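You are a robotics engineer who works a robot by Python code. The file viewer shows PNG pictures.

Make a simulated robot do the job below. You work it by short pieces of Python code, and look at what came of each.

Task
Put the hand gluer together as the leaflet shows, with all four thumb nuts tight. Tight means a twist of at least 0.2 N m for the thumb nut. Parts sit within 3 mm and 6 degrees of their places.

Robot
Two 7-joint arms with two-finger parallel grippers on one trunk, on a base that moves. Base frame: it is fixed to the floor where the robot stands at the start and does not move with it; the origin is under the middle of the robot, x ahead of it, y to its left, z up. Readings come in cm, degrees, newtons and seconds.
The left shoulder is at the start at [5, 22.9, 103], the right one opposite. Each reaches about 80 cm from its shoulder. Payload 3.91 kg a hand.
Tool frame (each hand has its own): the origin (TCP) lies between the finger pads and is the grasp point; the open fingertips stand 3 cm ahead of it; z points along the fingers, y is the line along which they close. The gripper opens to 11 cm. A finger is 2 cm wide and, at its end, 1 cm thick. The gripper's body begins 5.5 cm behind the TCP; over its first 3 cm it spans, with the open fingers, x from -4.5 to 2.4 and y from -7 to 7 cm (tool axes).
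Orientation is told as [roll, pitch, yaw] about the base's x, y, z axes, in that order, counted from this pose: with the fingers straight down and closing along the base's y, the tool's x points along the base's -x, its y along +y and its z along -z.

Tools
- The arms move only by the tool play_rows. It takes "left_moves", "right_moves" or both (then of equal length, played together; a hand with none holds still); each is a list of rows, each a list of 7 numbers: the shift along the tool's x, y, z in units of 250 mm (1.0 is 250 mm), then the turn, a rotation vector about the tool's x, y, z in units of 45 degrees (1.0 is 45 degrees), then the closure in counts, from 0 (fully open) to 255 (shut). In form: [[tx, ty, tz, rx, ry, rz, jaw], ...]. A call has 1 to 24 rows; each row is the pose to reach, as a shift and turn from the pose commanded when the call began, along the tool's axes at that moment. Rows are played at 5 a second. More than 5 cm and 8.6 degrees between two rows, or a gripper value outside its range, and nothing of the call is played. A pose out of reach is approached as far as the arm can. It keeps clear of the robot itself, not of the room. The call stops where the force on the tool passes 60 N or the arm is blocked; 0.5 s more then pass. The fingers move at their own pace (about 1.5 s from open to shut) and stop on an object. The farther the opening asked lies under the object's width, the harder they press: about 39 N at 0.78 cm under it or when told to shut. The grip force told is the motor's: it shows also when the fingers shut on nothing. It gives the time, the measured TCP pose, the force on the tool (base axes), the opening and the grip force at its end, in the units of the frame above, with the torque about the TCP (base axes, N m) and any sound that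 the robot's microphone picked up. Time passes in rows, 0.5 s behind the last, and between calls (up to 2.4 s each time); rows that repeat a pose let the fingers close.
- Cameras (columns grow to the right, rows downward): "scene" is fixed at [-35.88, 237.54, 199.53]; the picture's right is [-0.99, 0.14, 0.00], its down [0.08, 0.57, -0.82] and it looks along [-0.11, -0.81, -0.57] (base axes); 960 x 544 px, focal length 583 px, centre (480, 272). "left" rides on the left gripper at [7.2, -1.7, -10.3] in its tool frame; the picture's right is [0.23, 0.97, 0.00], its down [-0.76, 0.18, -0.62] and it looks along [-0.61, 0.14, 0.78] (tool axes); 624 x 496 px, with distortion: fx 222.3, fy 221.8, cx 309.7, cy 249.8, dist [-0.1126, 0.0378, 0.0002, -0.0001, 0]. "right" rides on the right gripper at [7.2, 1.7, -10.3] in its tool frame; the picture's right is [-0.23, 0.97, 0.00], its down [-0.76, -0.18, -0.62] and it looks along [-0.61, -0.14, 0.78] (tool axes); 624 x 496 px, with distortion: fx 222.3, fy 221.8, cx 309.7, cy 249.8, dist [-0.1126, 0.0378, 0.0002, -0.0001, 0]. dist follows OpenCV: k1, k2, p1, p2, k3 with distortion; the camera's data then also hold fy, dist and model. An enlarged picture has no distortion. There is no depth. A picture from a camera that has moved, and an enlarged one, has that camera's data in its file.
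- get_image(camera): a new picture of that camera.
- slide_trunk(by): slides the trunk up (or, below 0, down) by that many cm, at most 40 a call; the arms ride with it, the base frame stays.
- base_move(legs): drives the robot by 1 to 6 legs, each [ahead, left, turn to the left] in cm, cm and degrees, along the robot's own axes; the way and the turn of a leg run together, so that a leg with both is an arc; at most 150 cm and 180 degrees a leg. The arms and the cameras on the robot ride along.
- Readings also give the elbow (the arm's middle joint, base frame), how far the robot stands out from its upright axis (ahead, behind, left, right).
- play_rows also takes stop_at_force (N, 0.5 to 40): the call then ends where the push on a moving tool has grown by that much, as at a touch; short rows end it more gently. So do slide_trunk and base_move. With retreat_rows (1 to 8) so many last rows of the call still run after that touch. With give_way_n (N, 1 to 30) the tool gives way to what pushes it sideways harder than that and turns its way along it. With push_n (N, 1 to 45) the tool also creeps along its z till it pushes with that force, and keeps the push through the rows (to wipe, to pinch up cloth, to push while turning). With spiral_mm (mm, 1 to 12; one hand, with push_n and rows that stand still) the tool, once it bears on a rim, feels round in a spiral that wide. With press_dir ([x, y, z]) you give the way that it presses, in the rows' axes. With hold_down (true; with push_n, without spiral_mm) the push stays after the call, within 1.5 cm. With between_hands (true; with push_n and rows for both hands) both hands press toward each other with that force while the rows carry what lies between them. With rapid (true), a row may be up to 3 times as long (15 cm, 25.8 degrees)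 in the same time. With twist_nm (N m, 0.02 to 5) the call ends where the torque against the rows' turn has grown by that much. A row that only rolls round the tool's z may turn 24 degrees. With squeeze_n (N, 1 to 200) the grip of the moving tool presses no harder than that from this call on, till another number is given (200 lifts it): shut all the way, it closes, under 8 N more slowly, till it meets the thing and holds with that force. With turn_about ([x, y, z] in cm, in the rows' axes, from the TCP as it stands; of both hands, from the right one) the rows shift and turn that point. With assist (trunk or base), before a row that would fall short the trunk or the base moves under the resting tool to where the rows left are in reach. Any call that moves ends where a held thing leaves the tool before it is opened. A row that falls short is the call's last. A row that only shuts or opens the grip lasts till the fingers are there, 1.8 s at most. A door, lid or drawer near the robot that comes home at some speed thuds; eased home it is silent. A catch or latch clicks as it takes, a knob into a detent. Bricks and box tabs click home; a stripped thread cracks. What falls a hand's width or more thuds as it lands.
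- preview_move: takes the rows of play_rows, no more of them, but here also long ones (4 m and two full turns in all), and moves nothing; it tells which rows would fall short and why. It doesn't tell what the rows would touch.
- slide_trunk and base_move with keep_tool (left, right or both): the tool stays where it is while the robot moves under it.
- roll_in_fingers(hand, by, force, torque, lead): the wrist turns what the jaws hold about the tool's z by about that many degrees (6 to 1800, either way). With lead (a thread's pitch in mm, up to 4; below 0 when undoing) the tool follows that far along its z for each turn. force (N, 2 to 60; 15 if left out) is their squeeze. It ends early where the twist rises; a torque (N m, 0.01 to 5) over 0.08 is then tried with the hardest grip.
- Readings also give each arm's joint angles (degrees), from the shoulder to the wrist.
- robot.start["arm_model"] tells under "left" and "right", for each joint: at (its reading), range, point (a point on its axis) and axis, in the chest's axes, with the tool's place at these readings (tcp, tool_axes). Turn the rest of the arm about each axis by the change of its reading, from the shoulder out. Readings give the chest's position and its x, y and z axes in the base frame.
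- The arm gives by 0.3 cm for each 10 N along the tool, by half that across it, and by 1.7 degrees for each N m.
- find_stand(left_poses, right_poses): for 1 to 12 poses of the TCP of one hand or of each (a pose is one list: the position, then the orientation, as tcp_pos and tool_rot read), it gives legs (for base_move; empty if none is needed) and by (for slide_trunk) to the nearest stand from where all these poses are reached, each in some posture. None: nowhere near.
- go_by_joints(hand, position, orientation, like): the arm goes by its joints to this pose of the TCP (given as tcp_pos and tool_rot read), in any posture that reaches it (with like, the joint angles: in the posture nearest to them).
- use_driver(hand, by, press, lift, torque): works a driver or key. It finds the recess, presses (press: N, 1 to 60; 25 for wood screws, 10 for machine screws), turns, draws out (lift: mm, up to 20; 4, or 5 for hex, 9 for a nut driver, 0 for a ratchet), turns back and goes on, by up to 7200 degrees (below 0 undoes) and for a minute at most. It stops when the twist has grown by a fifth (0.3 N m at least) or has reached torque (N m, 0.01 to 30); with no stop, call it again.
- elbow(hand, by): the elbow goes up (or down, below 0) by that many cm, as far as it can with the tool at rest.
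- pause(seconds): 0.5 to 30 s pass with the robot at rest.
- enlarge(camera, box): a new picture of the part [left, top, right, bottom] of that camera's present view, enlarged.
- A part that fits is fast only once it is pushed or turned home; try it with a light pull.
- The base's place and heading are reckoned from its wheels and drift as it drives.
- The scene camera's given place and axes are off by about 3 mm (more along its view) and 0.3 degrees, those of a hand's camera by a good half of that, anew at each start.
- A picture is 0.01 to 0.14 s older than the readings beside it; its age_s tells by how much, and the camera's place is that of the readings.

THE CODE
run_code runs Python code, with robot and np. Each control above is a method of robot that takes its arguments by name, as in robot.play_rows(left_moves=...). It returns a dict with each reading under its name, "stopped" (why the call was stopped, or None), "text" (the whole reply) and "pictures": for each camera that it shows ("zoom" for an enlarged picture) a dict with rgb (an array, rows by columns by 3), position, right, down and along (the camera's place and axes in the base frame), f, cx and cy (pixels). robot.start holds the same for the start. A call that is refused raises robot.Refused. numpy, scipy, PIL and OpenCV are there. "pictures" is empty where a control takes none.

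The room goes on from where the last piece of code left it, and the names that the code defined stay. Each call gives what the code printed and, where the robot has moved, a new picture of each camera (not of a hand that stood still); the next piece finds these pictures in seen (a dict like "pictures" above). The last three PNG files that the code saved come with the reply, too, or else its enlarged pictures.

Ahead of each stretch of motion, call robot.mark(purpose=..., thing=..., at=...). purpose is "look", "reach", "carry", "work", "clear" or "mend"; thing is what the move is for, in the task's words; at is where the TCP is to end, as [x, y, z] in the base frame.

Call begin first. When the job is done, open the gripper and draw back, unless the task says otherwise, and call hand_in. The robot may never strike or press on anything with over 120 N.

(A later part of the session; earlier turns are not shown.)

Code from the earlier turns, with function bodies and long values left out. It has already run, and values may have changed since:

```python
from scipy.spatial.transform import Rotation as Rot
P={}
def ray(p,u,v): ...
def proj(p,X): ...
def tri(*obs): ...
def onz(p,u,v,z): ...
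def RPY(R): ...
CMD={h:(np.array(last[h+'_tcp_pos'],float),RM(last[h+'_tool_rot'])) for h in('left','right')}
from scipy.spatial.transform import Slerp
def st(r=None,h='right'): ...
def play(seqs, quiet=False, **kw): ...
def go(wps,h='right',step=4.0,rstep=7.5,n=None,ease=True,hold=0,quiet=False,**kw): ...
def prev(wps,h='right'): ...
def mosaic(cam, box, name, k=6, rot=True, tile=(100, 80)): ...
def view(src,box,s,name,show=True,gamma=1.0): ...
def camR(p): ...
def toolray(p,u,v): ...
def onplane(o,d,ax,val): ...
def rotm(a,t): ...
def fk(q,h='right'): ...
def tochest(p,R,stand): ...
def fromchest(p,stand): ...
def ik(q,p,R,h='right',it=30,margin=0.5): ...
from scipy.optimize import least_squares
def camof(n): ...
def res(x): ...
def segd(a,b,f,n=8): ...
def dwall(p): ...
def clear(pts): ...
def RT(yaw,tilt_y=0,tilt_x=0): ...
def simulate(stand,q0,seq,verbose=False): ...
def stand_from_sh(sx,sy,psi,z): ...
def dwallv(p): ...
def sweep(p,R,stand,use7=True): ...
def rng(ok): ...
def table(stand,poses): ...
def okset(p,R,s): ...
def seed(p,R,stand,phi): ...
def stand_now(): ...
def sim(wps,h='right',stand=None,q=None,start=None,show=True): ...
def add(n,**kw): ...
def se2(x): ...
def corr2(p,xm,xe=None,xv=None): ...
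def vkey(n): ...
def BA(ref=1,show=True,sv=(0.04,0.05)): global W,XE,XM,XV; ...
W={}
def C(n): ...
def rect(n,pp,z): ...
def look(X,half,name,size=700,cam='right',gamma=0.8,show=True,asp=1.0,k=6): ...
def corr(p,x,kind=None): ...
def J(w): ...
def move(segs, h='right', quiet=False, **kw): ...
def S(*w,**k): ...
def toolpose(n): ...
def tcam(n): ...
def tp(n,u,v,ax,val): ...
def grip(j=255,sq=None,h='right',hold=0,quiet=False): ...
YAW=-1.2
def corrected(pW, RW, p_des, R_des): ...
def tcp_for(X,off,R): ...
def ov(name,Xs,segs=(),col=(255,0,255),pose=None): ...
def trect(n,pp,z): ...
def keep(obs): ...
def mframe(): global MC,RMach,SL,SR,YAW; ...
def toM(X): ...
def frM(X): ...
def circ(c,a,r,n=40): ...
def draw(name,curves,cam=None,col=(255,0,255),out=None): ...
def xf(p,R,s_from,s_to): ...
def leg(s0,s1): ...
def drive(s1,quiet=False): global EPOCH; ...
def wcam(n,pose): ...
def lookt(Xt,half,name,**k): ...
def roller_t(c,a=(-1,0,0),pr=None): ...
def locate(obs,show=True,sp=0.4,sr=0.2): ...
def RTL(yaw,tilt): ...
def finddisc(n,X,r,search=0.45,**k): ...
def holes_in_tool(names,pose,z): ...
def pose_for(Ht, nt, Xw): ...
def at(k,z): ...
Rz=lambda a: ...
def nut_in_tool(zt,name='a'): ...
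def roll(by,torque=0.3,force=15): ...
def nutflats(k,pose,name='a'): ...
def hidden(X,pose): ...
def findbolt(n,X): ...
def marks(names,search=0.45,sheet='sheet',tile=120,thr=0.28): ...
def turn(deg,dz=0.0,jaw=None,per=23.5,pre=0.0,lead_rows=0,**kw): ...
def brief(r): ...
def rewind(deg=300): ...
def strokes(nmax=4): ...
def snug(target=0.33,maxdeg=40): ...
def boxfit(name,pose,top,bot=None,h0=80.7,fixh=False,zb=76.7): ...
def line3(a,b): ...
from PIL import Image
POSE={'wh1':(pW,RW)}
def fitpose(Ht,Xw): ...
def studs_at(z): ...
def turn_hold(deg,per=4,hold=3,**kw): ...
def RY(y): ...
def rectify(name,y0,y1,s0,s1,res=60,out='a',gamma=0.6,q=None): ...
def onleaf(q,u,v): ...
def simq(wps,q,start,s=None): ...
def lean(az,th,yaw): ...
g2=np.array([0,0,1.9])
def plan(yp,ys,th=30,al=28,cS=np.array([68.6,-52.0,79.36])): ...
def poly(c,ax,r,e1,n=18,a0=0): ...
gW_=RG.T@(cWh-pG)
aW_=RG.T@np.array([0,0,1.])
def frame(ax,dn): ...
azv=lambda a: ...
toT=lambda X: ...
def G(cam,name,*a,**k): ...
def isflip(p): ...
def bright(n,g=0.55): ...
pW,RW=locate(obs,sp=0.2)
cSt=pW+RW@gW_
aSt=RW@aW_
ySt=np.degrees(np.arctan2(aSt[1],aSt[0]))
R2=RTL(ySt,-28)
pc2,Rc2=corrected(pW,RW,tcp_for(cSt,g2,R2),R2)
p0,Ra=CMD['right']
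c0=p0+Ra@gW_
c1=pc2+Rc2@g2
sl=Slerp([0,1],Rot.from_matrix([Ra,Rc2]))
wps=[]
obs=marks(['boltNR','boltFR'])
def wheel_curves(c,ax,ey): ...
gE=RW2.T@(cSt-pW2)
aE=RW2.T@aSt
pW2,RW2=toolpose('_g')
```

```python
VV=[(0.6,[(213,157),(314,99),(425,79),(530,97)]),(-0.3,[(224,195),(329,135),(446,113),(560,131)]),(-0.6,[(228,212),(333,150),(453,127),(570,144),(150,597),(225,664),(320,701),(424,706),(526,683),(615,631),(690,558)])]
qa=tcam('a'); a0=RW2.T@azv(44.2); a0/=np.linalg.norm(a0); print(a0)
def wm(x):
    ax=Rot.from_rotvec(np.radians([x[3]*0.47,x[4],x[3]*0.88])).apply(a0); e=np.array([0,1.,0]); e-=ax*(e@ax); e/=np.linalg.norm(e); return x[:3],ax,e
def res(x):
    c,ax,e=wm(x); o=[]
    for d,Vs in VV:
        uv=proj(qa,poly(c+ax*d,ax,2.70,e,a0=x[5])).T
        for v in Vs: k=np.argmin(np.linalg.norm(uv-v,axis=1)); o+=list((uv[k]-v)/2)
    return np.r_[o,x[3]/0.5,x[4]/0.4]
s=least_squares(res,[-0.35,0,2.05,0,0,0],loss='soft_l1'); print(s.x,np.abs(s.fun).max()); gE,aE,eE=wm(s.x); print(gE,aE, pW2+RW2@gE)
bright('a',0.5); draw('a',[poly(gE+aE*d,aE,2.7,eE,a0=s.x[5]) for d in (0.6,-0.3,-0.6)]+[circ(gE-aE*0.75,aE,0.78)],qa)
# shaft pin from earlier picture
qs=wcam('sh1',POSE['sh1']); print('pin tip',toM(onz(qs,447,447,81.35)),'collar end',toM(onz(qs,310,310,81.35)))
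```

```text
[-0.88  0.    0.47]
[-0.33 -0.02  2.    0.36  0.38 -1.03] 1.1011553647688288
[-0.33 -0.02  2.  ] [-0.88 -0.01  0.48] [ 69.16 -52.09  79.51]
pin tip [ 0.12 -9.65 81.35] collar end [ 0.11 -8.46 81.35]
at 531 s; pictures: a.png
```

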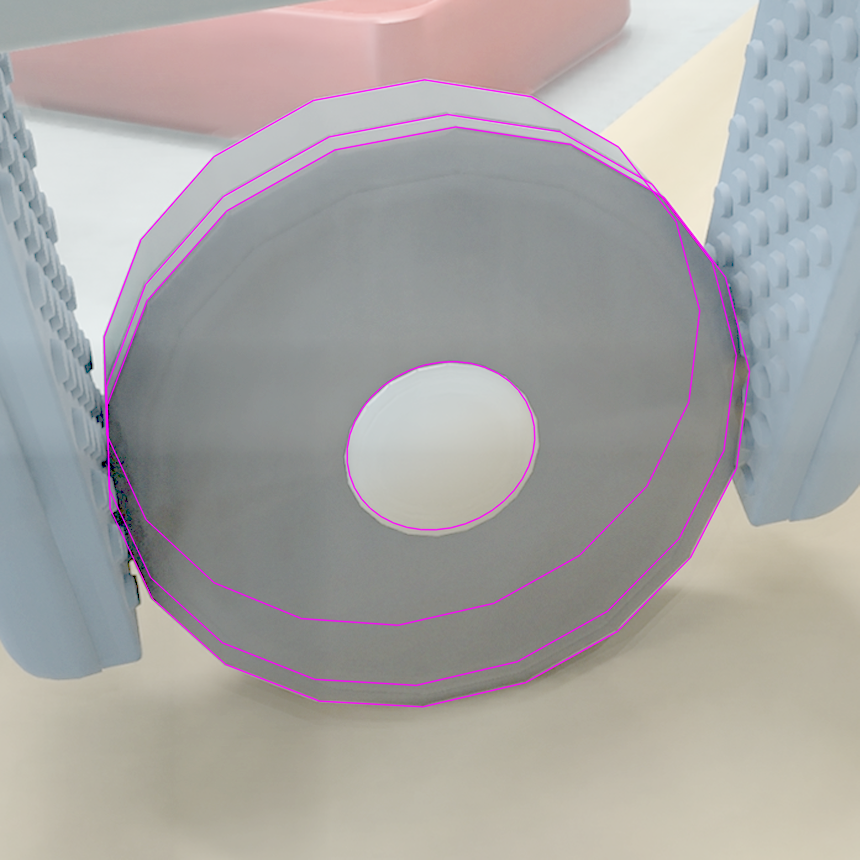

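```python
p0,Ra=CMD['right']
Rm=rotm([0,0,1],np.radians(2))@Ra; cm=p0+Ra@gE+[0,1.0,3.6]
pm=cm-Rm@gE
print(hidden(frM([0,-9.66,81.35]),(pm,Rm)),hidden(frM([0,-8.4,81.35]),(pm,Rm)))
robot.mark(purpose="carry",thing="hand wheel onto the glue roller's shaft",at=list(frM([0,-10.5,83])))
r=move([S((p0+[0,0,1.2],Ra),(pm,Rm),step=1.8)])
obs=marks(['boltNR','boltFR','boltNL']); print([o[1] for o in obs])
look(frM([0,-8.6,81.35]),2.2,'sh2',size=640,gamma=0.7); look(W['boltNR'],1.5,'b',size=400,gamma=0.7)
```

```text
False False
t 532.3 stop None | right [68.18, -51.78, 84.63] [-0.4, -28.4, 46.2] F [0.3, -0.2, -0.1] M [-0.02, 0.0, -0.01] w 5.24 g 39.3 
   q [59.8, 112.4, -107.4, 77.6, -25.9, 47.4, 81.4] elb [41.81, -46.06, 120.09] chest [28.15, 4.58, 115.48] {}
['boltNL']
at 532 s; pictures: scene, right, sheet.png, sh2.png, b.png
```

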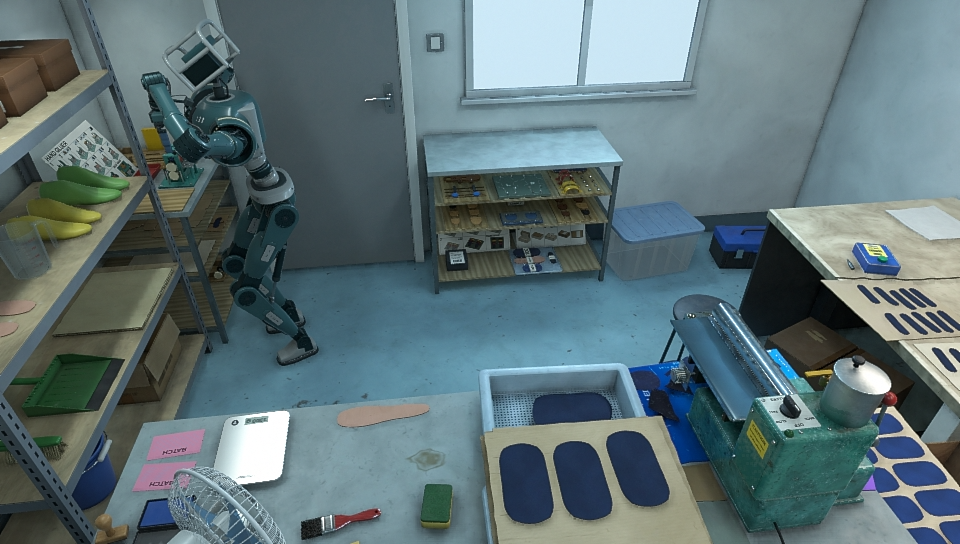

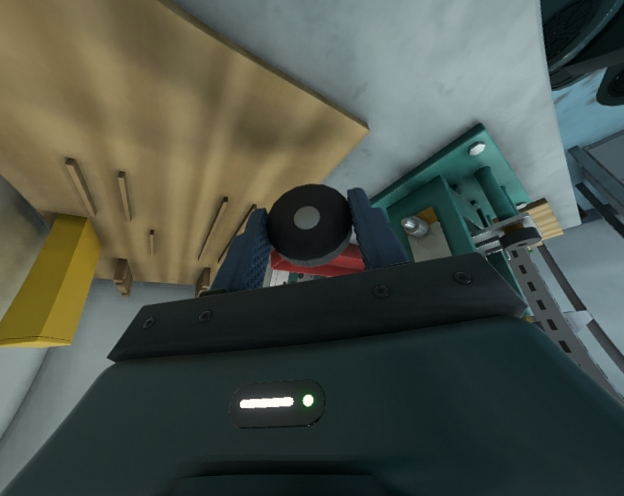

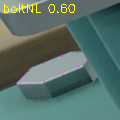

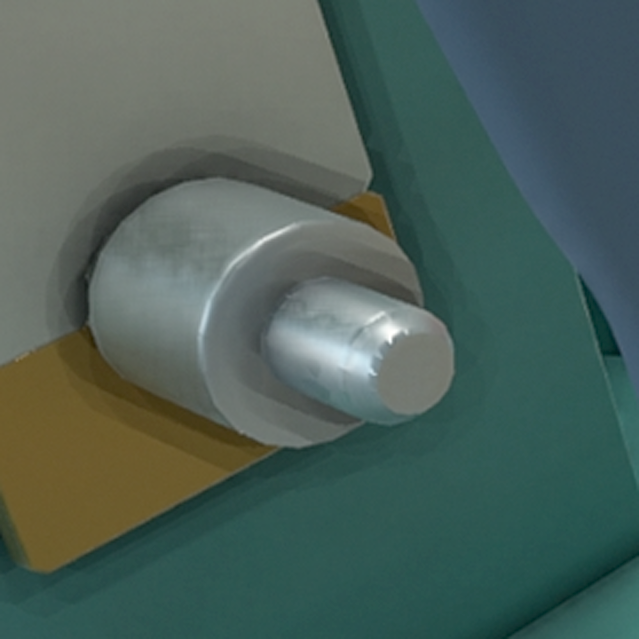

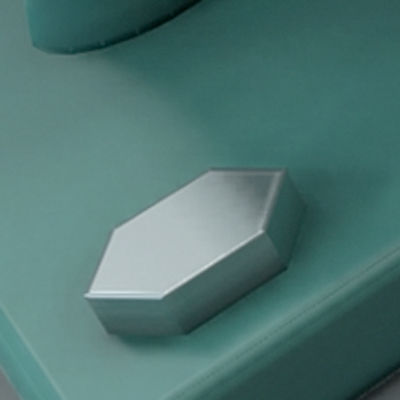

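```python
obs2=obs+[('b','boltNR',187,232)]; pW,RW=locate(obs2,sp=0.2); POSE['sh2']=(pW,RW)
qa_=wcam('sh1',POSE['sh1']); qb_=wcam('sh2',POSE['sh2'])
X,e=tri((qa_,448,447),(qb_,413,375)); print(toM(X),e)
X2,e=tri((qa_,310,310),(qb_,313,334)); print(toM(X2),e)
for yy in (-9.66,): print(toM(onplane(*ray(qb_,413,375),1,frM([0,yy,0])[1])))
print(W['boltNR'],W['boltFR'],toM(W['boltNR']),toM(W['boltFR']))
PIN=X
```

```text
located [ 68.3  -51.74  84.67] [ -0.23 -28.07  46.03] cam [ 68.13 -51.91  84.62] cmd [ 68.23 -51.84  84.73] [ -0.1  -28.02  46.15] res [0.3 0.3] dropped []
[ 0.1  -9.65 81.34] [0.02 0.02]
[ 0.09 -8.46 81.36] [0.02 0.02]
[ 0.07 -9.66 81.35]
[ 61.02 -39.01  77.37] [ 74.22 -39.29  77.37] [-6.6  -6.98 77.37] [ 6.6  -7.   77.37]
at 532 s; pictures: none, as the robot has not moved
```

```python
PIN=frM([0.08,-9.65,81.35]); uy=azv(90+YAW); hE=gE+aE*1.02
e_=np.array([0,1.,0]); e_-=aE*(e_@aE); e_/=np.linalg.norm(e_)
R3=frame(uy,azv(180+YAW))@frame(aE,e_).T; print(RPY(R3))
pd=tcp_for(PIN-uy*0.7,hE,R3); pc,Rc=corrected(pW,RW,pd,R3); print(pc)
p0,Ra=CMD['right']
wps=[(pc-uy*2.6+[0.3,0,0.6],rotm([0,0,1],np.radians(-10))@Rc),(pc-uy*1.0,Rc),(pc,Rc)]
sim(wps)
r=move([S(*wps,step=2.0)])
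obs=marks(['boltNR','boltFR'],thr=0.2); print([o[1] for o in obs])
look(W['boltNR'],1.5,'a',size=400,gamma=0.7); look(W['boltFR'],1.5,'b',size=400,gamma=0.7)
```

```text
[  0.   -28.67  89.16]
[ 67.51 -44.88  83.  ]
  sim clear   3.1 err  0.0 [  61.  107. -106.   75.  -34.   61.   61.] [ 45. -46. 118.]
  sim clear   3.8 err  0.0 [  61.  105. -105.   76.  -38.   64.   56.] [ 45. -46. 118.]
  sim clear   3.9 err  0.0 [  61.  105. -104.   79.  -39.   62.   58.] [ 45. -46. 118.]
t 534.4 stop None | right [67.47, -44.8, 82.84] [-0.4, -28.5, 89.5] F [0.4, -0.4, -0.6] M [-0.02, -0.01, 0.0] w 5.24 g 38.9 
   q [62.6, 105.4, -106.2, 78.7, -39.1, 62.0, 57.3] elb [45.3, -45.71, 118.14] chest [28.06, 4.6, 115.74] {}
[]
at 534 s; pictures: scene, right, a.png, b.png
```

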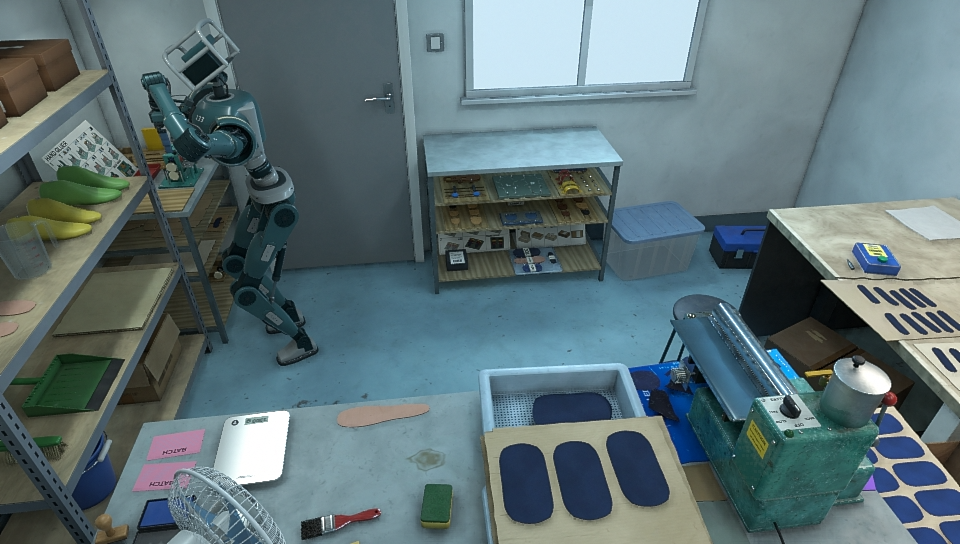

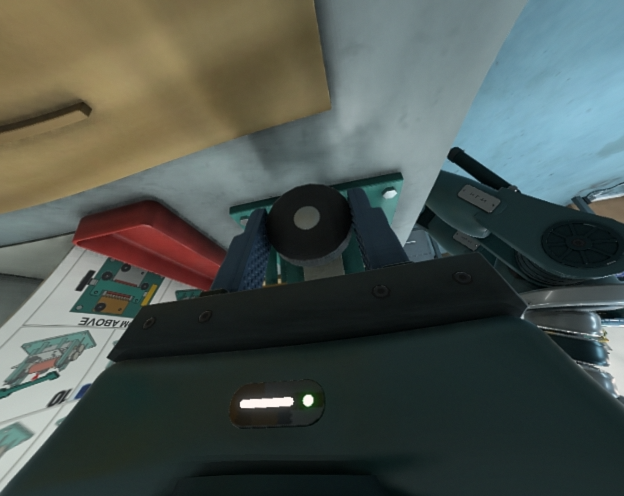

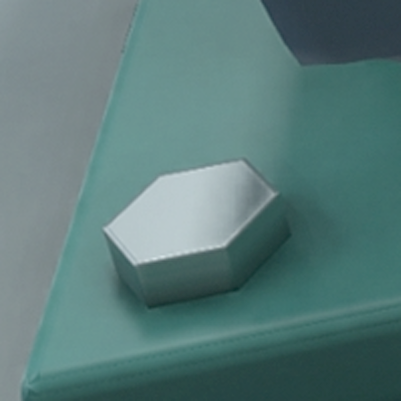

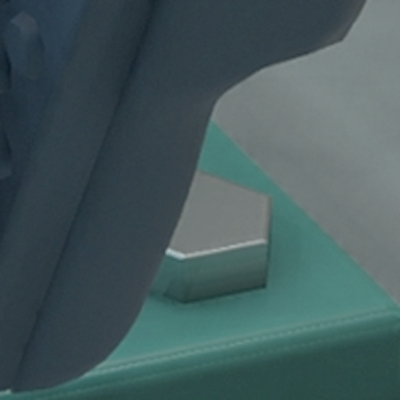

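```python
pq,Rq=toolpose('a'); pq=pq+[0.15,0.15,0.05]
VN=[(103,229),(160,175),(245,158),(280,196),(228,247),(137,265)]
XN=np.array([onz(wcam('a',(pq,Rq)),*v,77.37) for v in VN]); cN=XN.mean(0); print((XN-cN).round(2),np.linalg.norm(XN-cN,axis=1))
VF=[(185,257),(268,242),(270,197)]
XF=np.array([onz(wcam('b',(pq,Rq)),*v,77.37) for v in VF]); cF=XF[0]+XF[2]-XF[1]; print((XF-cF).round(2),cN,cF)
uvN=proj(wcam('a',(pq,Rq)),cN); uvF=proj(wcam('b',(pq,Rq)),cF)
pW,RW=locate([('a','boltNR',*uvN),('b','boltFR',*uvF)],sp=0.25)
print('hub face',toM(pW+RW@hE),'axis',RW@aE,uy)
```

```text
[[-0.65  0.01  0.  ]
 [-0.31  0.57  0.  ]
 [ 0.33  0.56  0.  ]
 [ 0.64 -0.05  0.  ]
 [ 0.32 -0.56  0.  ]
 [-0.33 -0.54  0.  ]] [0.65 0.65 0.65 0.65 0.64 0.63]
[[-0.32 -0.56  0.  ]
 [ 0.32 -0.59  0.  ]
 [ 0.64 -0.03  0.  ]] [ 61.09 -38.88  77.37] [ 74.26 -39.14  77.37]
located [ 67.55 -44.89  83.  ] [ -0.26 -28.51  89.36] cam [ 67.46 -44.85  82.92] cmd [ 67.51 -44.88  83.  ] [  0.12 -28.62  89.28] res [0.1 0.1] dropped []
hub face [  0.05 -10.45  81.4 ] axis [ 0.02  1.   -0.  ] [0.02 1.   0.  ]
at 534 s; pictures: none, as the robot has not moved
```

```python
p0,Ra=CMD['right']; p1=p0+[0.03,0,-0.04]
robot.mark(purpose="work",thing="hand wheel, pushed onto the shaft",at=list(p1+uy*2.0))
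r=move([S((p1+uy*0.4,Ra),n=1),S((p1+uy*2.25,Ra),step=0.2,ease=False)],stop_at_force=10)
print(np.array(r['right_tcp_pos'])-[67.47,-44.8,82.84]); print([l for l in r['text'].split('\n') if 'sound' in l or 'hear' in l or 'click' in l])
look(W['boltNR'],1.5,'a',size=400,gamma=0.7); lookt(g2,3.6,'b',size=600,gamma=0.5); bright('b',0.5); draw('b',[poly(gE+aE*d,aE,2.7,eE,a0=s.x[5]) for d in (0.6,-0.6)],tcam('b'))
```

```text
t 536.9 stop None | right [67.39, -42.72, 82.84] [-0.4, -28.5, 89.4] F [-0.2, -2.6, -0.3] M [-0.04, 0.0, -0.01] w 5.24 g 38.4 
   q [61.4, 106.4, -104.5, 84.1, -41.1, 58.9, 61.1] elb [44.72, -46.17, 118.69] chest [28.06, 4.59, 115.74] {}
[-0.08  2.08  0.  ]
[]
at 537 s; pictures: scene, right, a.png, b.png
```

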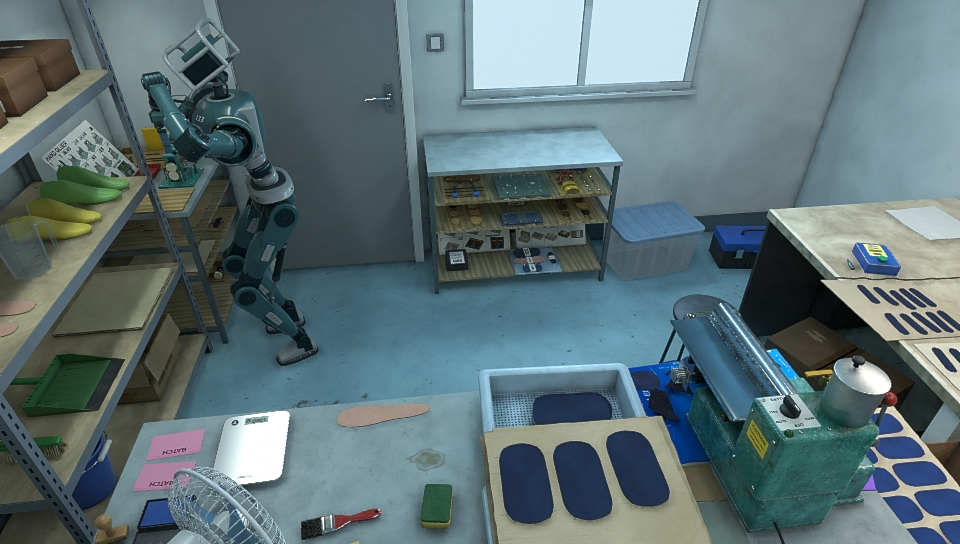

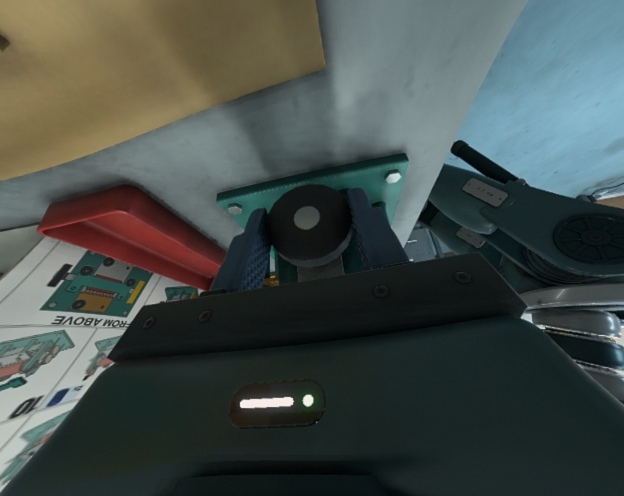

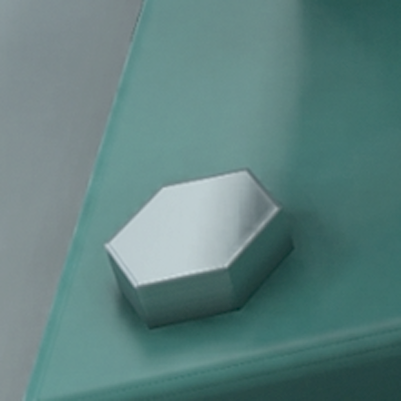

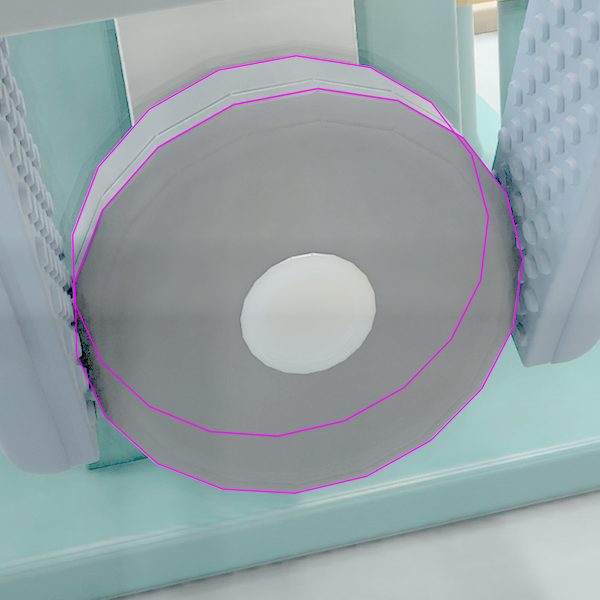

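```python
p0,Ra=CMD['right']
r=move([S((p0+uy*0.5,Ra),step=0.1,ease=False)],stop_at_force=15)
print(np.array(r['right_tcp_pos'])-[67.47,-44.8,82.84]); print(r['text'][:200]); print([k for k in r.keys() if not k.startswith(('left','right'))])
obs=marks(['boltNR','boltFR'],thr=0.2); print([o[1] for o in obs])
look(W['boltNR'],1.5,'a',size=400,gamma=0.7); look(W['boltFR'],1.5,'b',size=400,gamma=0.7)
lookt(g2,3.6,'c',size=600,gamma=0.5); bright('c',0.5); draw('c',[poly(gE+aE*d,aE,2.7,eE,a0=s.x[5]) for d in (0.6,-0.6)],tcam('c'))
```

```text
t 538.3 stop None | right [67.37, -42.61, 82.96] [-0.3, -28.4, 89.3] F [-0.2, -6.1, -2.3] M [-0.13, 0.01, -0.12] w 5.24 g 38.5 
   q [61.2, 106.4, -104.2, 84.5, -41.4, 58.6, 61.7] elb [44.72, -46.17, 118.69] chest [28.0, 4.63, 115.75] {'heard': 'snap'}
[-0.1   2.19  0.12]
time: 538.3
left_tcp_pos: [42.27, 33.03, 121.04]
left_tool_rot: [0.1, 0.1, -0.4]
left_force: [-1.2, 0.2, 1.2]
left_moment: [0.0, -0.02, 0.01]
left_width: 11.02
left_grip_force: 0.0
left_joint angles: 
['stopped', 'text', 'time', 'trunk travel left (down, up)', 'robot x, y, heading', 'stands out', 'chest position', 'chest axes', 'heard', 'stops so far', 'pictures']
['boltFR']
at 538 s; pictures: scene, a.png, b.png, c.png
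```

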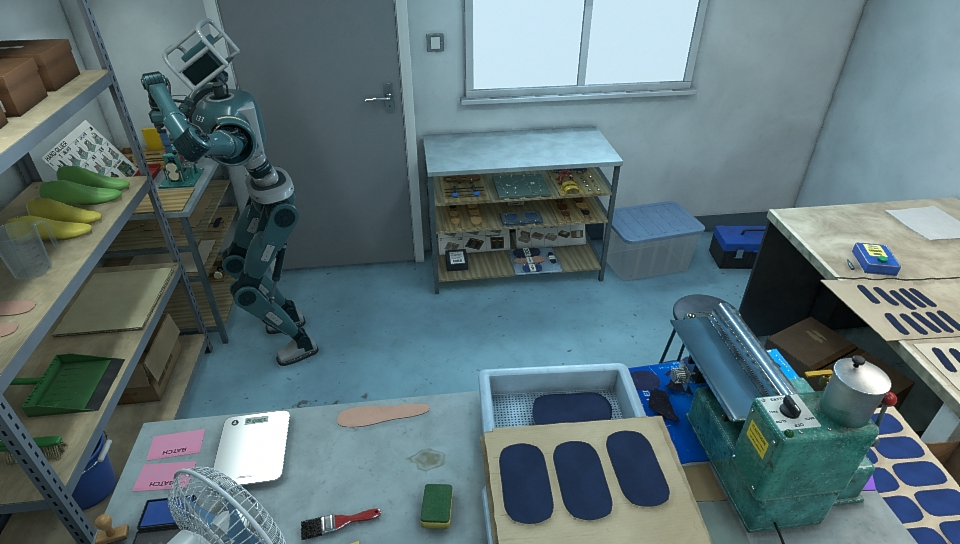

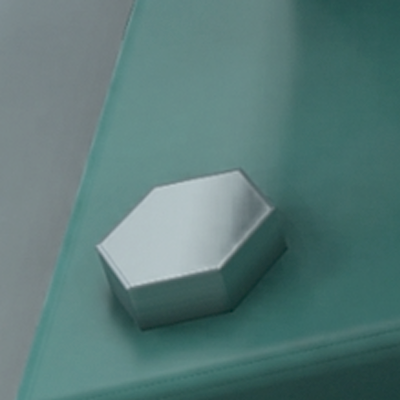

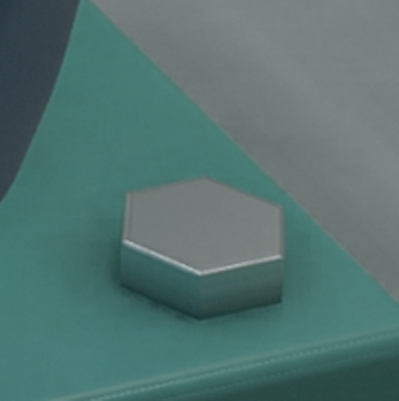

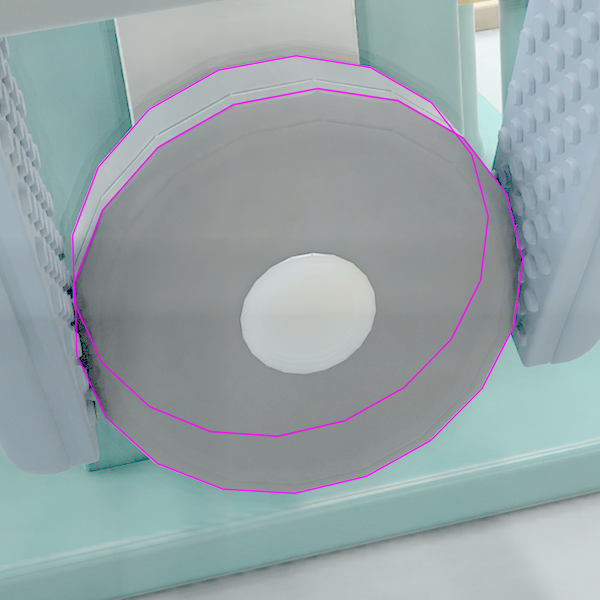

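```python
p0,Ra=CMD['right']
r=move([S((p0-uy*0.95,Ra),step=0.2,ease=False,hold=2)],stop_at_force=11)
print(np.array(r['right_tcp_pos'])-[67.47,-44.8,82.84],r.get('right_mean force'),r.get('heard'))
```

```text
t 539.8 stop None | right [67.39, -43.01, 82.9] [-0.3, -28.5, 89.7] F [0.2, 2.4, -2.0] M [-0.18, 0.0, -0.09] w 5.24 g 38.4 
   q [61.3, 106.0, -104.6, 83.0, -40.5, 59.5, 60.2] elb [44.78, -46.05, 118.61] chest [28.1, 4.59, 115.66] {}
[-0.08  1.79  0.06] [0.85, 2.46, -2.75] None
at 540 s; pictures: scene, right
```

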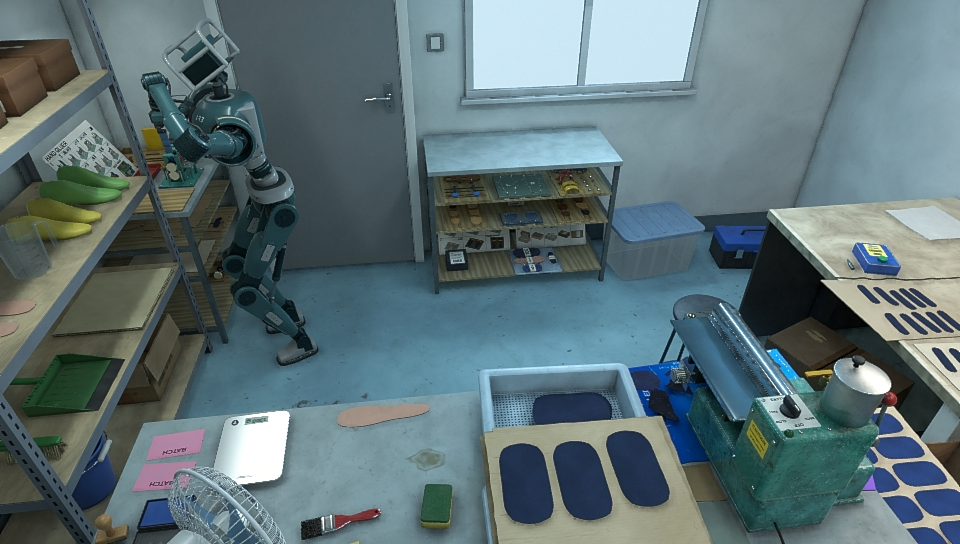

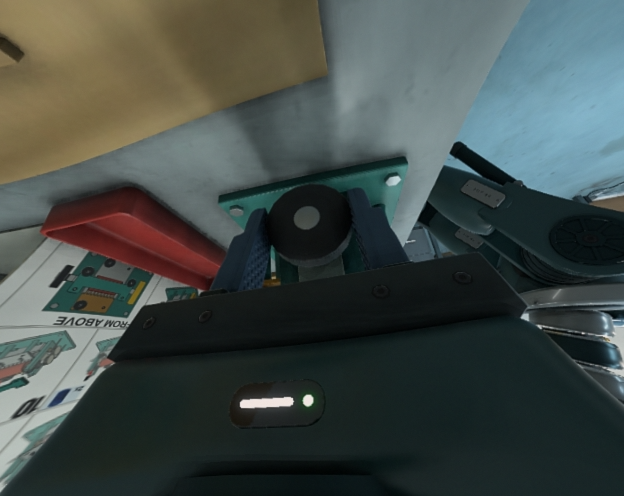

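```python
p0,Ra=CMD['right']
r=move([S((p0+uy*0.52+[0,0,-0.05],Ra),step=0.2,ease=False,hold=1)],stop_at_force=9)
print(np.array(r['right_tcp_pos'])-[67.47,-44.8,82.84],r.get('right_mean force'),r.get('heard'))
obs=marks(['boltNR','boltFR'],thr=0.2); print([o[1] for o in obs])
look(W['boltNR'],1.5,'a',size=400,gamma=0.7); look(W['boltFR'],1.5,'b',size=400,gamma=0.7)
```

```text
t 540.8 stop None | right [67.59, -42.66, 82.86] [-0.5, -28.6, 89.8] F [-0.2, -2.3, -1.8] M [-0.1, 0.0, 0.01] w 5.24 g 38.9 
   q [61.0, 106.0, -104.3, 83.7, -40.8, 59.1, 60.6] elb [44.7, -45.96, 118.73] chest [28.08, 4.55, 115.67] {}
[0.12 2.14 0.02] None None
['boltFR']
at 541 s; pictures: scene, right, sheet.png, a.png, b.png
```

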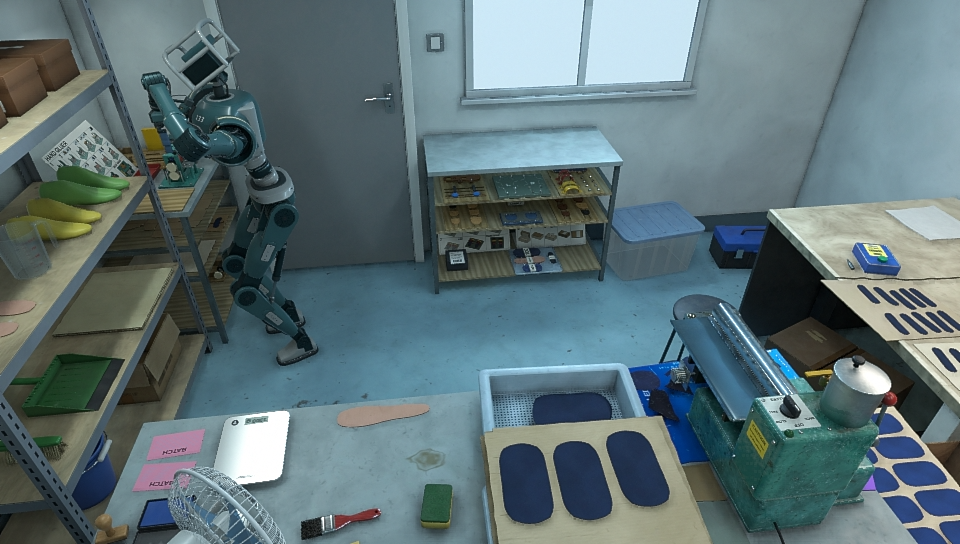

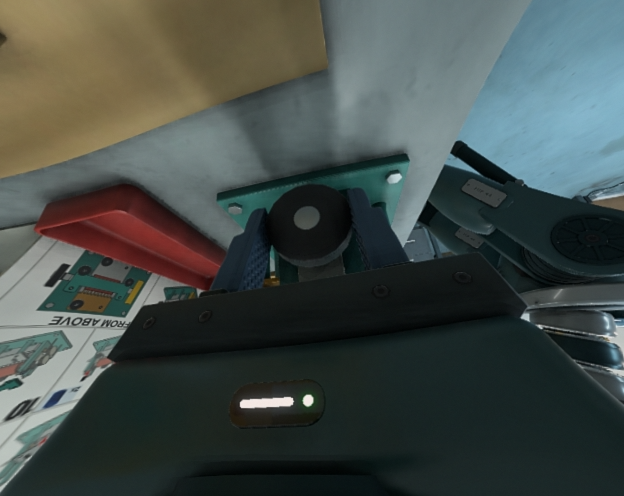

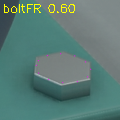

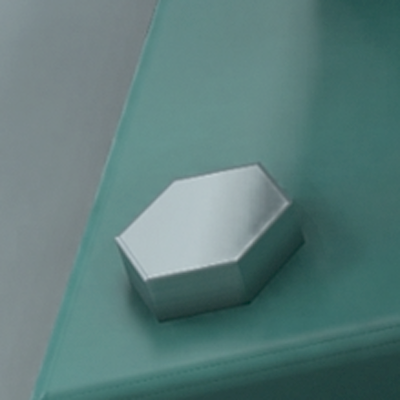

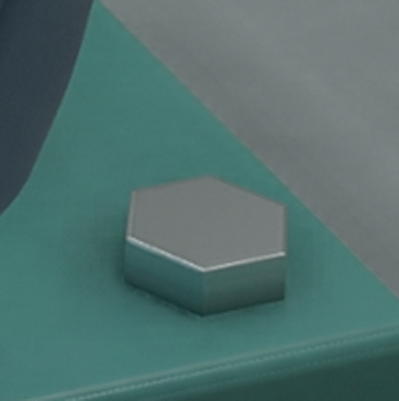

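```python
def hexc(n,Vs):
    pq,Rq=toolpose(n); q=wcam(n,(pq,Rq)); c=np.mean([onz(q,*v,77.37) for v in Vs],0); return proj(q,c)
uvN=hexc('a',[(115,238),(175,180),(259,163),(292,203),(239,263),(146,280)]); uvF=hexc('b',[(126,238),(132,190),(210,175),(288,205),(285,255),(204,271)])
pW,RW=locate([('a','boltNR',*uvN),('b','boltFR',*uvF)],sp=0.25); print('hub face',toM(pW+RW@hE))
# guard geometry
q2=wcam('gd2',POSE['gd2']); q4=wcam('gd4',POSE['gd4']); q1=wcam('gd1',POSE['gd1'])
print('foot',onz(q1,252,295,76.84),onz(q1,607,243,76.84),onz(q2,37,459,76.84),onz(q4,139,487,76.84))
print('far top seam',tri((q2,402,123),(q4,263,60)))
print('near top seam',tri((q2,583,336),(q4,393,30)))
Image.fromarray(P['gd3']['rgb']).save('a.png')
rectify('lf3',X[1]*0-31.0,-36.0,2.0,7.0,res=160,out='b')
```

```text
located [ 67.66 -42.66  82.91] [ -0.28 -28.59  89.72] cam [ 67.67 -42.75  82.79] cmd [ 67.58 -42.56  82.91] [  0.12 -28.62  89.28] res [0.1 0.2] dropped []
hub face [ 0.11 -8.23 81.32]
foot [ 92.93 -65.71  76.84] [ 85.54 -65.81  76.84] [ 92.87 -65.68  76.84] [ 92.86 -65.69  76.84]
far top seam (array([ 92.86, -65.69,  87.75]), array([0., 0.]))
near top seam (array([ 85.59, -65.88,  87.72]), array([0.01, 0.01]))
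at 541 s; pictures: a.png, b.png
```

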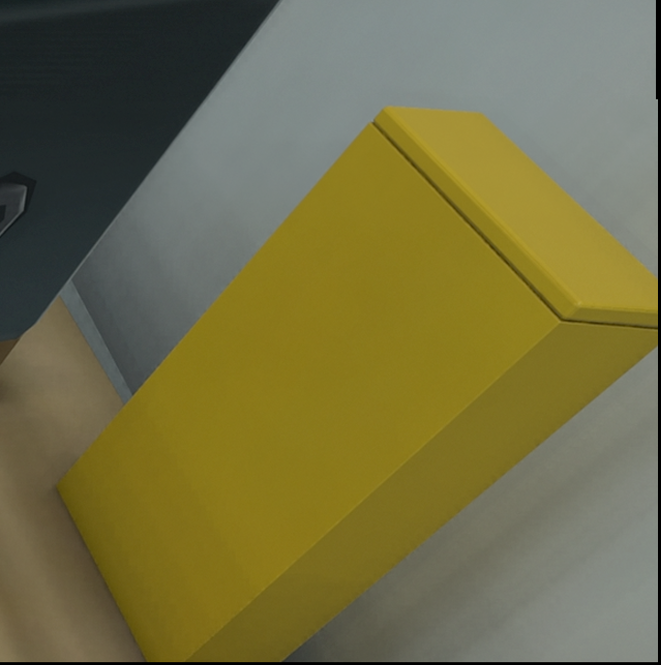

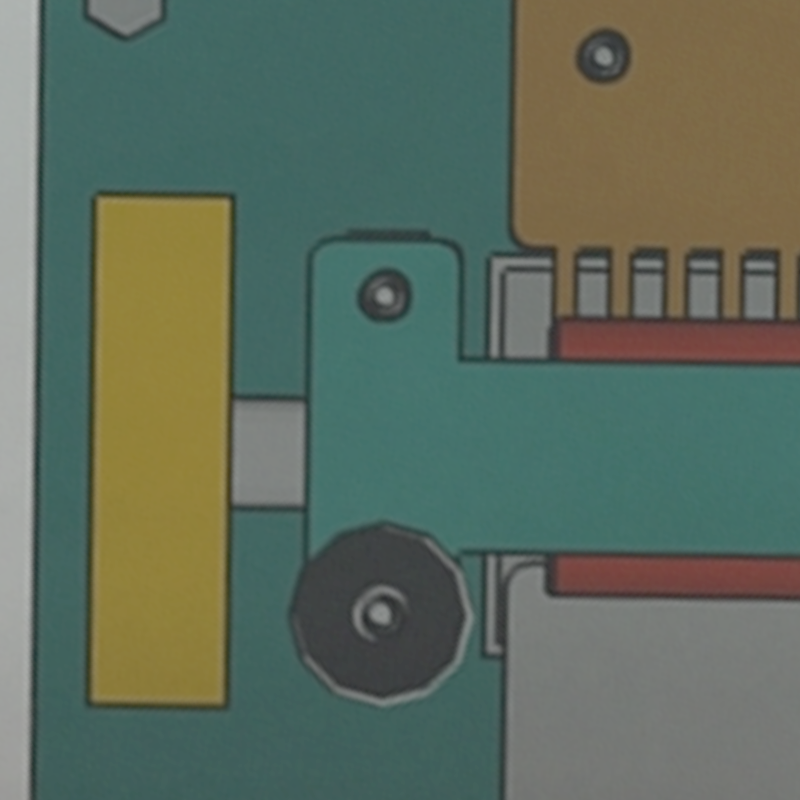

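```python
yG=np.degrees(np.arctan2(0.16,7.31)); cF=np.array([89.22,-65.77]); cGd=np.r_[cF-azv(90+yG)[:2]*1.0,86.5]; print(yG,cGd)
gG=np.array([0,0,1.9]); LG=30
RGd=RTL(-90+yG,-LG); print(RGd[:,2],RGd[:,0])
sA=stand_now(); p0,Ra=CMD['right']
for sB in [(27.2,-9,25,sA[3]),(27,-8,23,sA[3])]:
    tG=tcp_for(cGd,gG,RGd); preB=tG-RGd[:,2]*4+[0,0,2]
    pA,RA=xf(preB,RGd,sB,sA); print(sB,preB,pA,RPY(RA))
    wps=[(p0-Ra[:,2]*4.0,Ra),(np.array([71,-47.5,90.]),RTL(120,-12)),(np.array([77,-49,93.]),RTL(180,0)),(np.array([82,-51,93.]),RTL(-135,-12)),(pA,RA)]
    q=sim(wps)
    for t in (0.33,0.66,1):
        s_=tuple(np.array(sA)*(1-t)+np.array(sB)*t); pts=ik(q,*tochest(*xf(pA,RA,sA,s_),s_),'right',it=2)[3]; print('   drive',t,round(clear(fromchest(pts,s_)),1))
    liftB=tG+[0,1.5,3.5]
    q=sim([(tG,RGd),(tG+[0,0,2],RGd),(liftB,RGd)],stand=sB,q=q,start=(preB,RGd))
    pA2,RA2=xf(liftB,RGd,sB,sA); RP=RTL(-90+YAW,-LG); tP=tcp_for(frM([0,9.0,86.6]),gG,RP)
    sim([(pA2+[-2,3,10],RA2),(np.array([78,-30,101.]),RP),(tP+[0,0,12.3],RP),(tP,RP)],q=q,start=(pA2,RA2))
```

```text
1.2538797799796924 [ 89.24 -66.77  86.5 ]
[ 0.01 -0.5  -0.87] [-0.02  0.87 -0.5 ]
(27.2, -9, 25, 115.67) [ 89.18 -63.82  93.61] [ 84.49 -55.99  93.61] [  0.   -30.   -94.28]
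  sim clear   3.7 err  0.0 [ 61. 109. -99.  83. -43.  66.  63.] [ 43. -46. 119.]
  sim clear   3.8 err  0.0 [ 60. 106. -84.  82. -68.  76.  51.] [ 45. -46. 119.]
  sim clear   4.0 err  0.0 [ 63. 101. -76.  78. -83.  78.  -3.] [ 48. -45. 118.]
  sim clear   4.8 err  0.0 [ 66.  84. -70.  58. -99.  92. -52.] [ 55. -43. 114.]
  sim clear  10.0 err  0.0 [  67.   83.  -74.   60. -119.   84.  -86.] [ 56. -42. 114.]
   drive 0.33 7.9
   drive 0.66 6.4
   drive 1 5.9
  sim clear   6.4 err  0.0 [  61.   80.  -77.   52. -115.   74.  -87.] [ 60. -52. 112.]
  sim clear   6.7 err  0.0 [  63.   81.  -76.   53. -116.   77.  -88.] [ 60. -52. 113.]
  sim clear   6.3 err  0.0 [  65.   82.  -75.   58. -118.   80.  -86.] [ 60. -53. 114.]
  sim clear   7.7 err  0.0 [  74.   89.  -69.   73. -122.   98.  -86.] [ 53. -44. 116.]
  sim clear   7.1 err  0.0 [  96.   81.  -93.  110. -109.  114.  -45.] [ 57. -42. 116.]
  sim clear  11.0 err  0.0 [ 120.   77. -120.  133.  -94.  114.  -17.] [ 58. -41. 119.]
  sim clear  12.7 err  0.0 [ 104.   72. -130.  129. -110.   96.  -10.] [ 61. -39. 117.]
(27, -8, 23, 115.67) [ 89.18 -63.82  93.61] [ 86.7  -54.99  93.61] [  0.   -30.   -92.28]
  sim clear   3.7 err  0.0 [ 61. 109. -99.  83. -43.  66.  63.] [ 43. -46. 119.]
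  sim clear   3.8 err  0.0 [ 60. 106. -84.  82. -68.  76.  51.] [ 45. -46. 119.]
  sim clear   4.0 err  0.0 [ 63. 101. -76.  78. -83.  78.  -3.] [ 48. -45. 118.]
  sim clear   4.8 err  0.0 [ 66.  84. -70.  58. -99.  92. -52.] [ 55. -43. 114.]
  sim clear  10.3 err  0.0 [  69.   79.  -74.   56. -121.   84.  -89.] [ 58. -41. 113.]
   drive 0.33 9.6
   drive 0.66 7.6
   drive 1 6.3
  sim clear   6.9 err  0.0 [  63.   75.  -76.   46. -117.   74.  -90.] [ 60. -51. 112.]
  sim clear   7.3 err  0.0 [  65.   77.  -76.   48. -118.   77.  -91.] [ 60. -51. 112.]
  sim clear   6.7 err  0.0 [  67.   78.  -75.   53. -119.   80.  -89.] [ 59. -52. 113.]
  sim clear   9.5 err  0.0 [  77.   85.  -70.   69. -124.   98.  -88.] [ 55. -43. 115.]
  sim clear   8.3 err  0.0 [  96.   81.  -93.  110. -109.  114.  -45.] [ 57. -42. 116.]
  sim clear  11.0 err  0.0 [ 120.   77. -120.  133.  -94.  114.  -17.] [ 58. -41. 119.]
  sim clear  12.7 err  0.0 [ 104.   72. -130.  129. -110.   96.  -10.] [ 61. -39. 117.]
at 541 s; pictures: none, as the robot has not moved
```

```python
LG=21; RGd=RTL(-90+yG,-LG)
for sB in [(27,-10.5,26.5,sA[3])]:
    tG=tcp_for(cGd,gG,RGd); preB=tG-RGd[:,2]*4+[0,1.0,1]
    pA,RA=xf(preB,RGd,sB,sA); print(sB,preB,pA,RPY(RA))
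    wps=[(p0-Ra[:,2]*4.0,Ra),(np.array([71,-47.5,90.]),RTL(120,-12)),(np.array([77,-49,92.]),RTL(180,0)),(np.array([81.5,-51.5,92.5]),RTL(-135,-9)),(pA,RA)]
    q=sim(wps)
    for t in (0.33,0.66,1):
        s_=tuple(np.array(sA)*(1-t)+np.array(sB)*t); pts=ik(q,*tochest(*xf(pA,RA,sA,s_),s_),'right',it=2)[3]; print('   drive',t,round(clear(fromchest(pts,s_)),1))
    liftB=tG+[0,1.5,3.2]
    q=sim([(tG,RGd),(tG+[0,0,2],RGd),(liftB,RGd)],stand=sB,q=q,start=(preB,RGd))
    pA2,RA2=xf(liftB,RGd,sB,sA); RP=RTL(-90+YAW,-LG); tP=tcp_for(frM([0,9.0,86.6]),gG,RP)
    sim([(pA2+[-2,6,6],RA2),(np.array([80,-33,99.]),RP),(np.array([76,-23,100.5]),RP),(tP+[0,0,12.0],RP),(tP,RP)],q=q,start=(pA2,RA2)); print(tP)
```

```text
(27, -10.5, 26.5, 115.67) [ 89.2  -63.66  93.01] [ 83.3  -55.82  93.01] [  0.   -21.   -95.78]
  sim clear   3.7 err  0.0 [ 61. 109. -99.  83. -43.  66.  63.] [ 43. -46. 119.]
  sim clear   3.8 err  0.0 [ 60. 106. -84.  82. -68.  76.  51.] [ 45. -46. 119.]
  sim clear   4.0 err  0.0 [ 62. 100. -78.  78. -82.  77.  -3.] [ 48. -45. 118.]
  sim clear   4.8 err  0.0 [ 65.  86. -72.  59. -95.  89. -53.] [ 54. -43. 115.]
  sim clear   9.0 err  0.0 [  66.   85.  -73.   58. -109.   83.  -90.] [ 55. -43. 114.]
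   drive 0.33 6.9
   drive 0.66 5.7
   drive 1 5.6
  sim clear   6.2 err  0.0 [  61.   82.  -76.   49. -105.   74.  -93.] [ 60. -53. 113.]
  sim clear   6.5 err  0.0 [  63.   83.  -75.   50. -106.   77.  -94.] [ 60. -54. 114.]
  sim clear   6.0 err  0.0 [  65.   84.  -75.   55. -108.   80.  -91.] [ 60. -54. 114.]
  sim clear   6.6 err  0.0 [  69.   92.  -71.   76. -110.   92.  -80.] [ 52. -44. 116.]
  sim clear   6.5 err  0.0 [  72.   85.  -69.  103. -108.  106.  -55.] [ 55. -43. 115.]
  sim clear  10.3 err  0.0 [  80.   77.  -74.  116. -101.  114.  -34.] [ 59. -40. 115.]
  sim clear   9.5 err  0.0 [ 81.  85. -75. 133. -94. 114. -23.] [ 55. -43. 115.]
  sim clear   9.4 err  0.0 [  67.   82.  -87.  130. -112.   97.  -19.] [ 56. -42. 113.]
[ 67.95 -22.49  88.37]
at 541 s; pictures: none, as the robot has not moved
```

```python
LG=20; RGd=RTL(-90+yG,-LG); sB=(27,-10.5,26.5,sA[3])
tG=tcp_for(cGd,gG,RGd); preB=tG-RGd[:,2]*4+[0,1.2,1]; pA,RA=xf(preB,RGd,sB,sA)
p0,Ra=CMD['right']; p1=p0-uy*0.22
robot.mark(purpose="clear",thing="hand wheel",at=list(p1-Ra[:,2]*4))
r=move([S((p1,Ra),n=1),S(jaw=J(7.0),hold=0)],quiet=True); brief(r)
r=move([S((p1-Ra[:,2]*4.2,Ra),step=2.2)],quiet=True); brief(r)
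obs=marks(['boltNR','boltFR'],thr=0.2,sheet='s2'); look(frM([0,-9.5,81.35]),4.5,'whf',size=600,gamma=0.6)
robot.mark(purpose="reach",thing="yellow guard",at=list(tG))
wps=[(np.array([71,-47.5,90.]),RTL(120,-12),J(8)),(np.array([77,-49,92.]),RTL(180,0),J(9.4)),(np.array([81.5,-51.5,92.5]),RTL(-135,-9)),(pA,RA)]
r=move([S(*wps,step=3.8,rstep=8.4)])
if not r['stopped']:
    r=drive(sB)
    look(cGd-[0,-1,3.5],8,'a',size=800,k=4)
```

```text
t 541.5 z 82.89 yaw 89.8 q7 60.4 F [0.1, -0.2, 0.3] M [0.01, 0.02, 0.02] w 7.04 g 0.1 
t 542.7 z 86.58 yaw 89.6 q7 61.6 F [0.2, 0.3, -0.6] M [-0.02, 0.02, 0.02] w 7.04 g 0.1 
t 547.8 stop None | right [83.18, -55.68, 93.07] [0.2, -19.7, -95.8] F [0.1, 0.3, -0.2] M [0.03, -0.01, -0.02] w 9.38 g 0.1 
   q [65.3, 85.2, -72.2, 57.4, -107.9, 82.4, -90.5] elb [54.78, -42.61, 114.59] chest [28.08, 4.58, 115.89] {}
t 549.9 stop None | right [88.84, -64.27, 93.18] [0.2, -19.7, -89.2] F [0.4, -0.2, 0.1] M [0.01, 0.01, -0.05] w 9.38 g 0.0 
   q [65.3, 85.3, -72.3, 57.5, -107.8, 82.4, -90.3] elb [58.91, -55.03, 114.43] chest [27.0, -10.95, 115.79] {}
base [ 27.   -10.95  26.26 115.79] [26.65, -10.74, 26.4]
at 550 s; pictures: scene, right, left, s2.png, whf.png, a.png
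```

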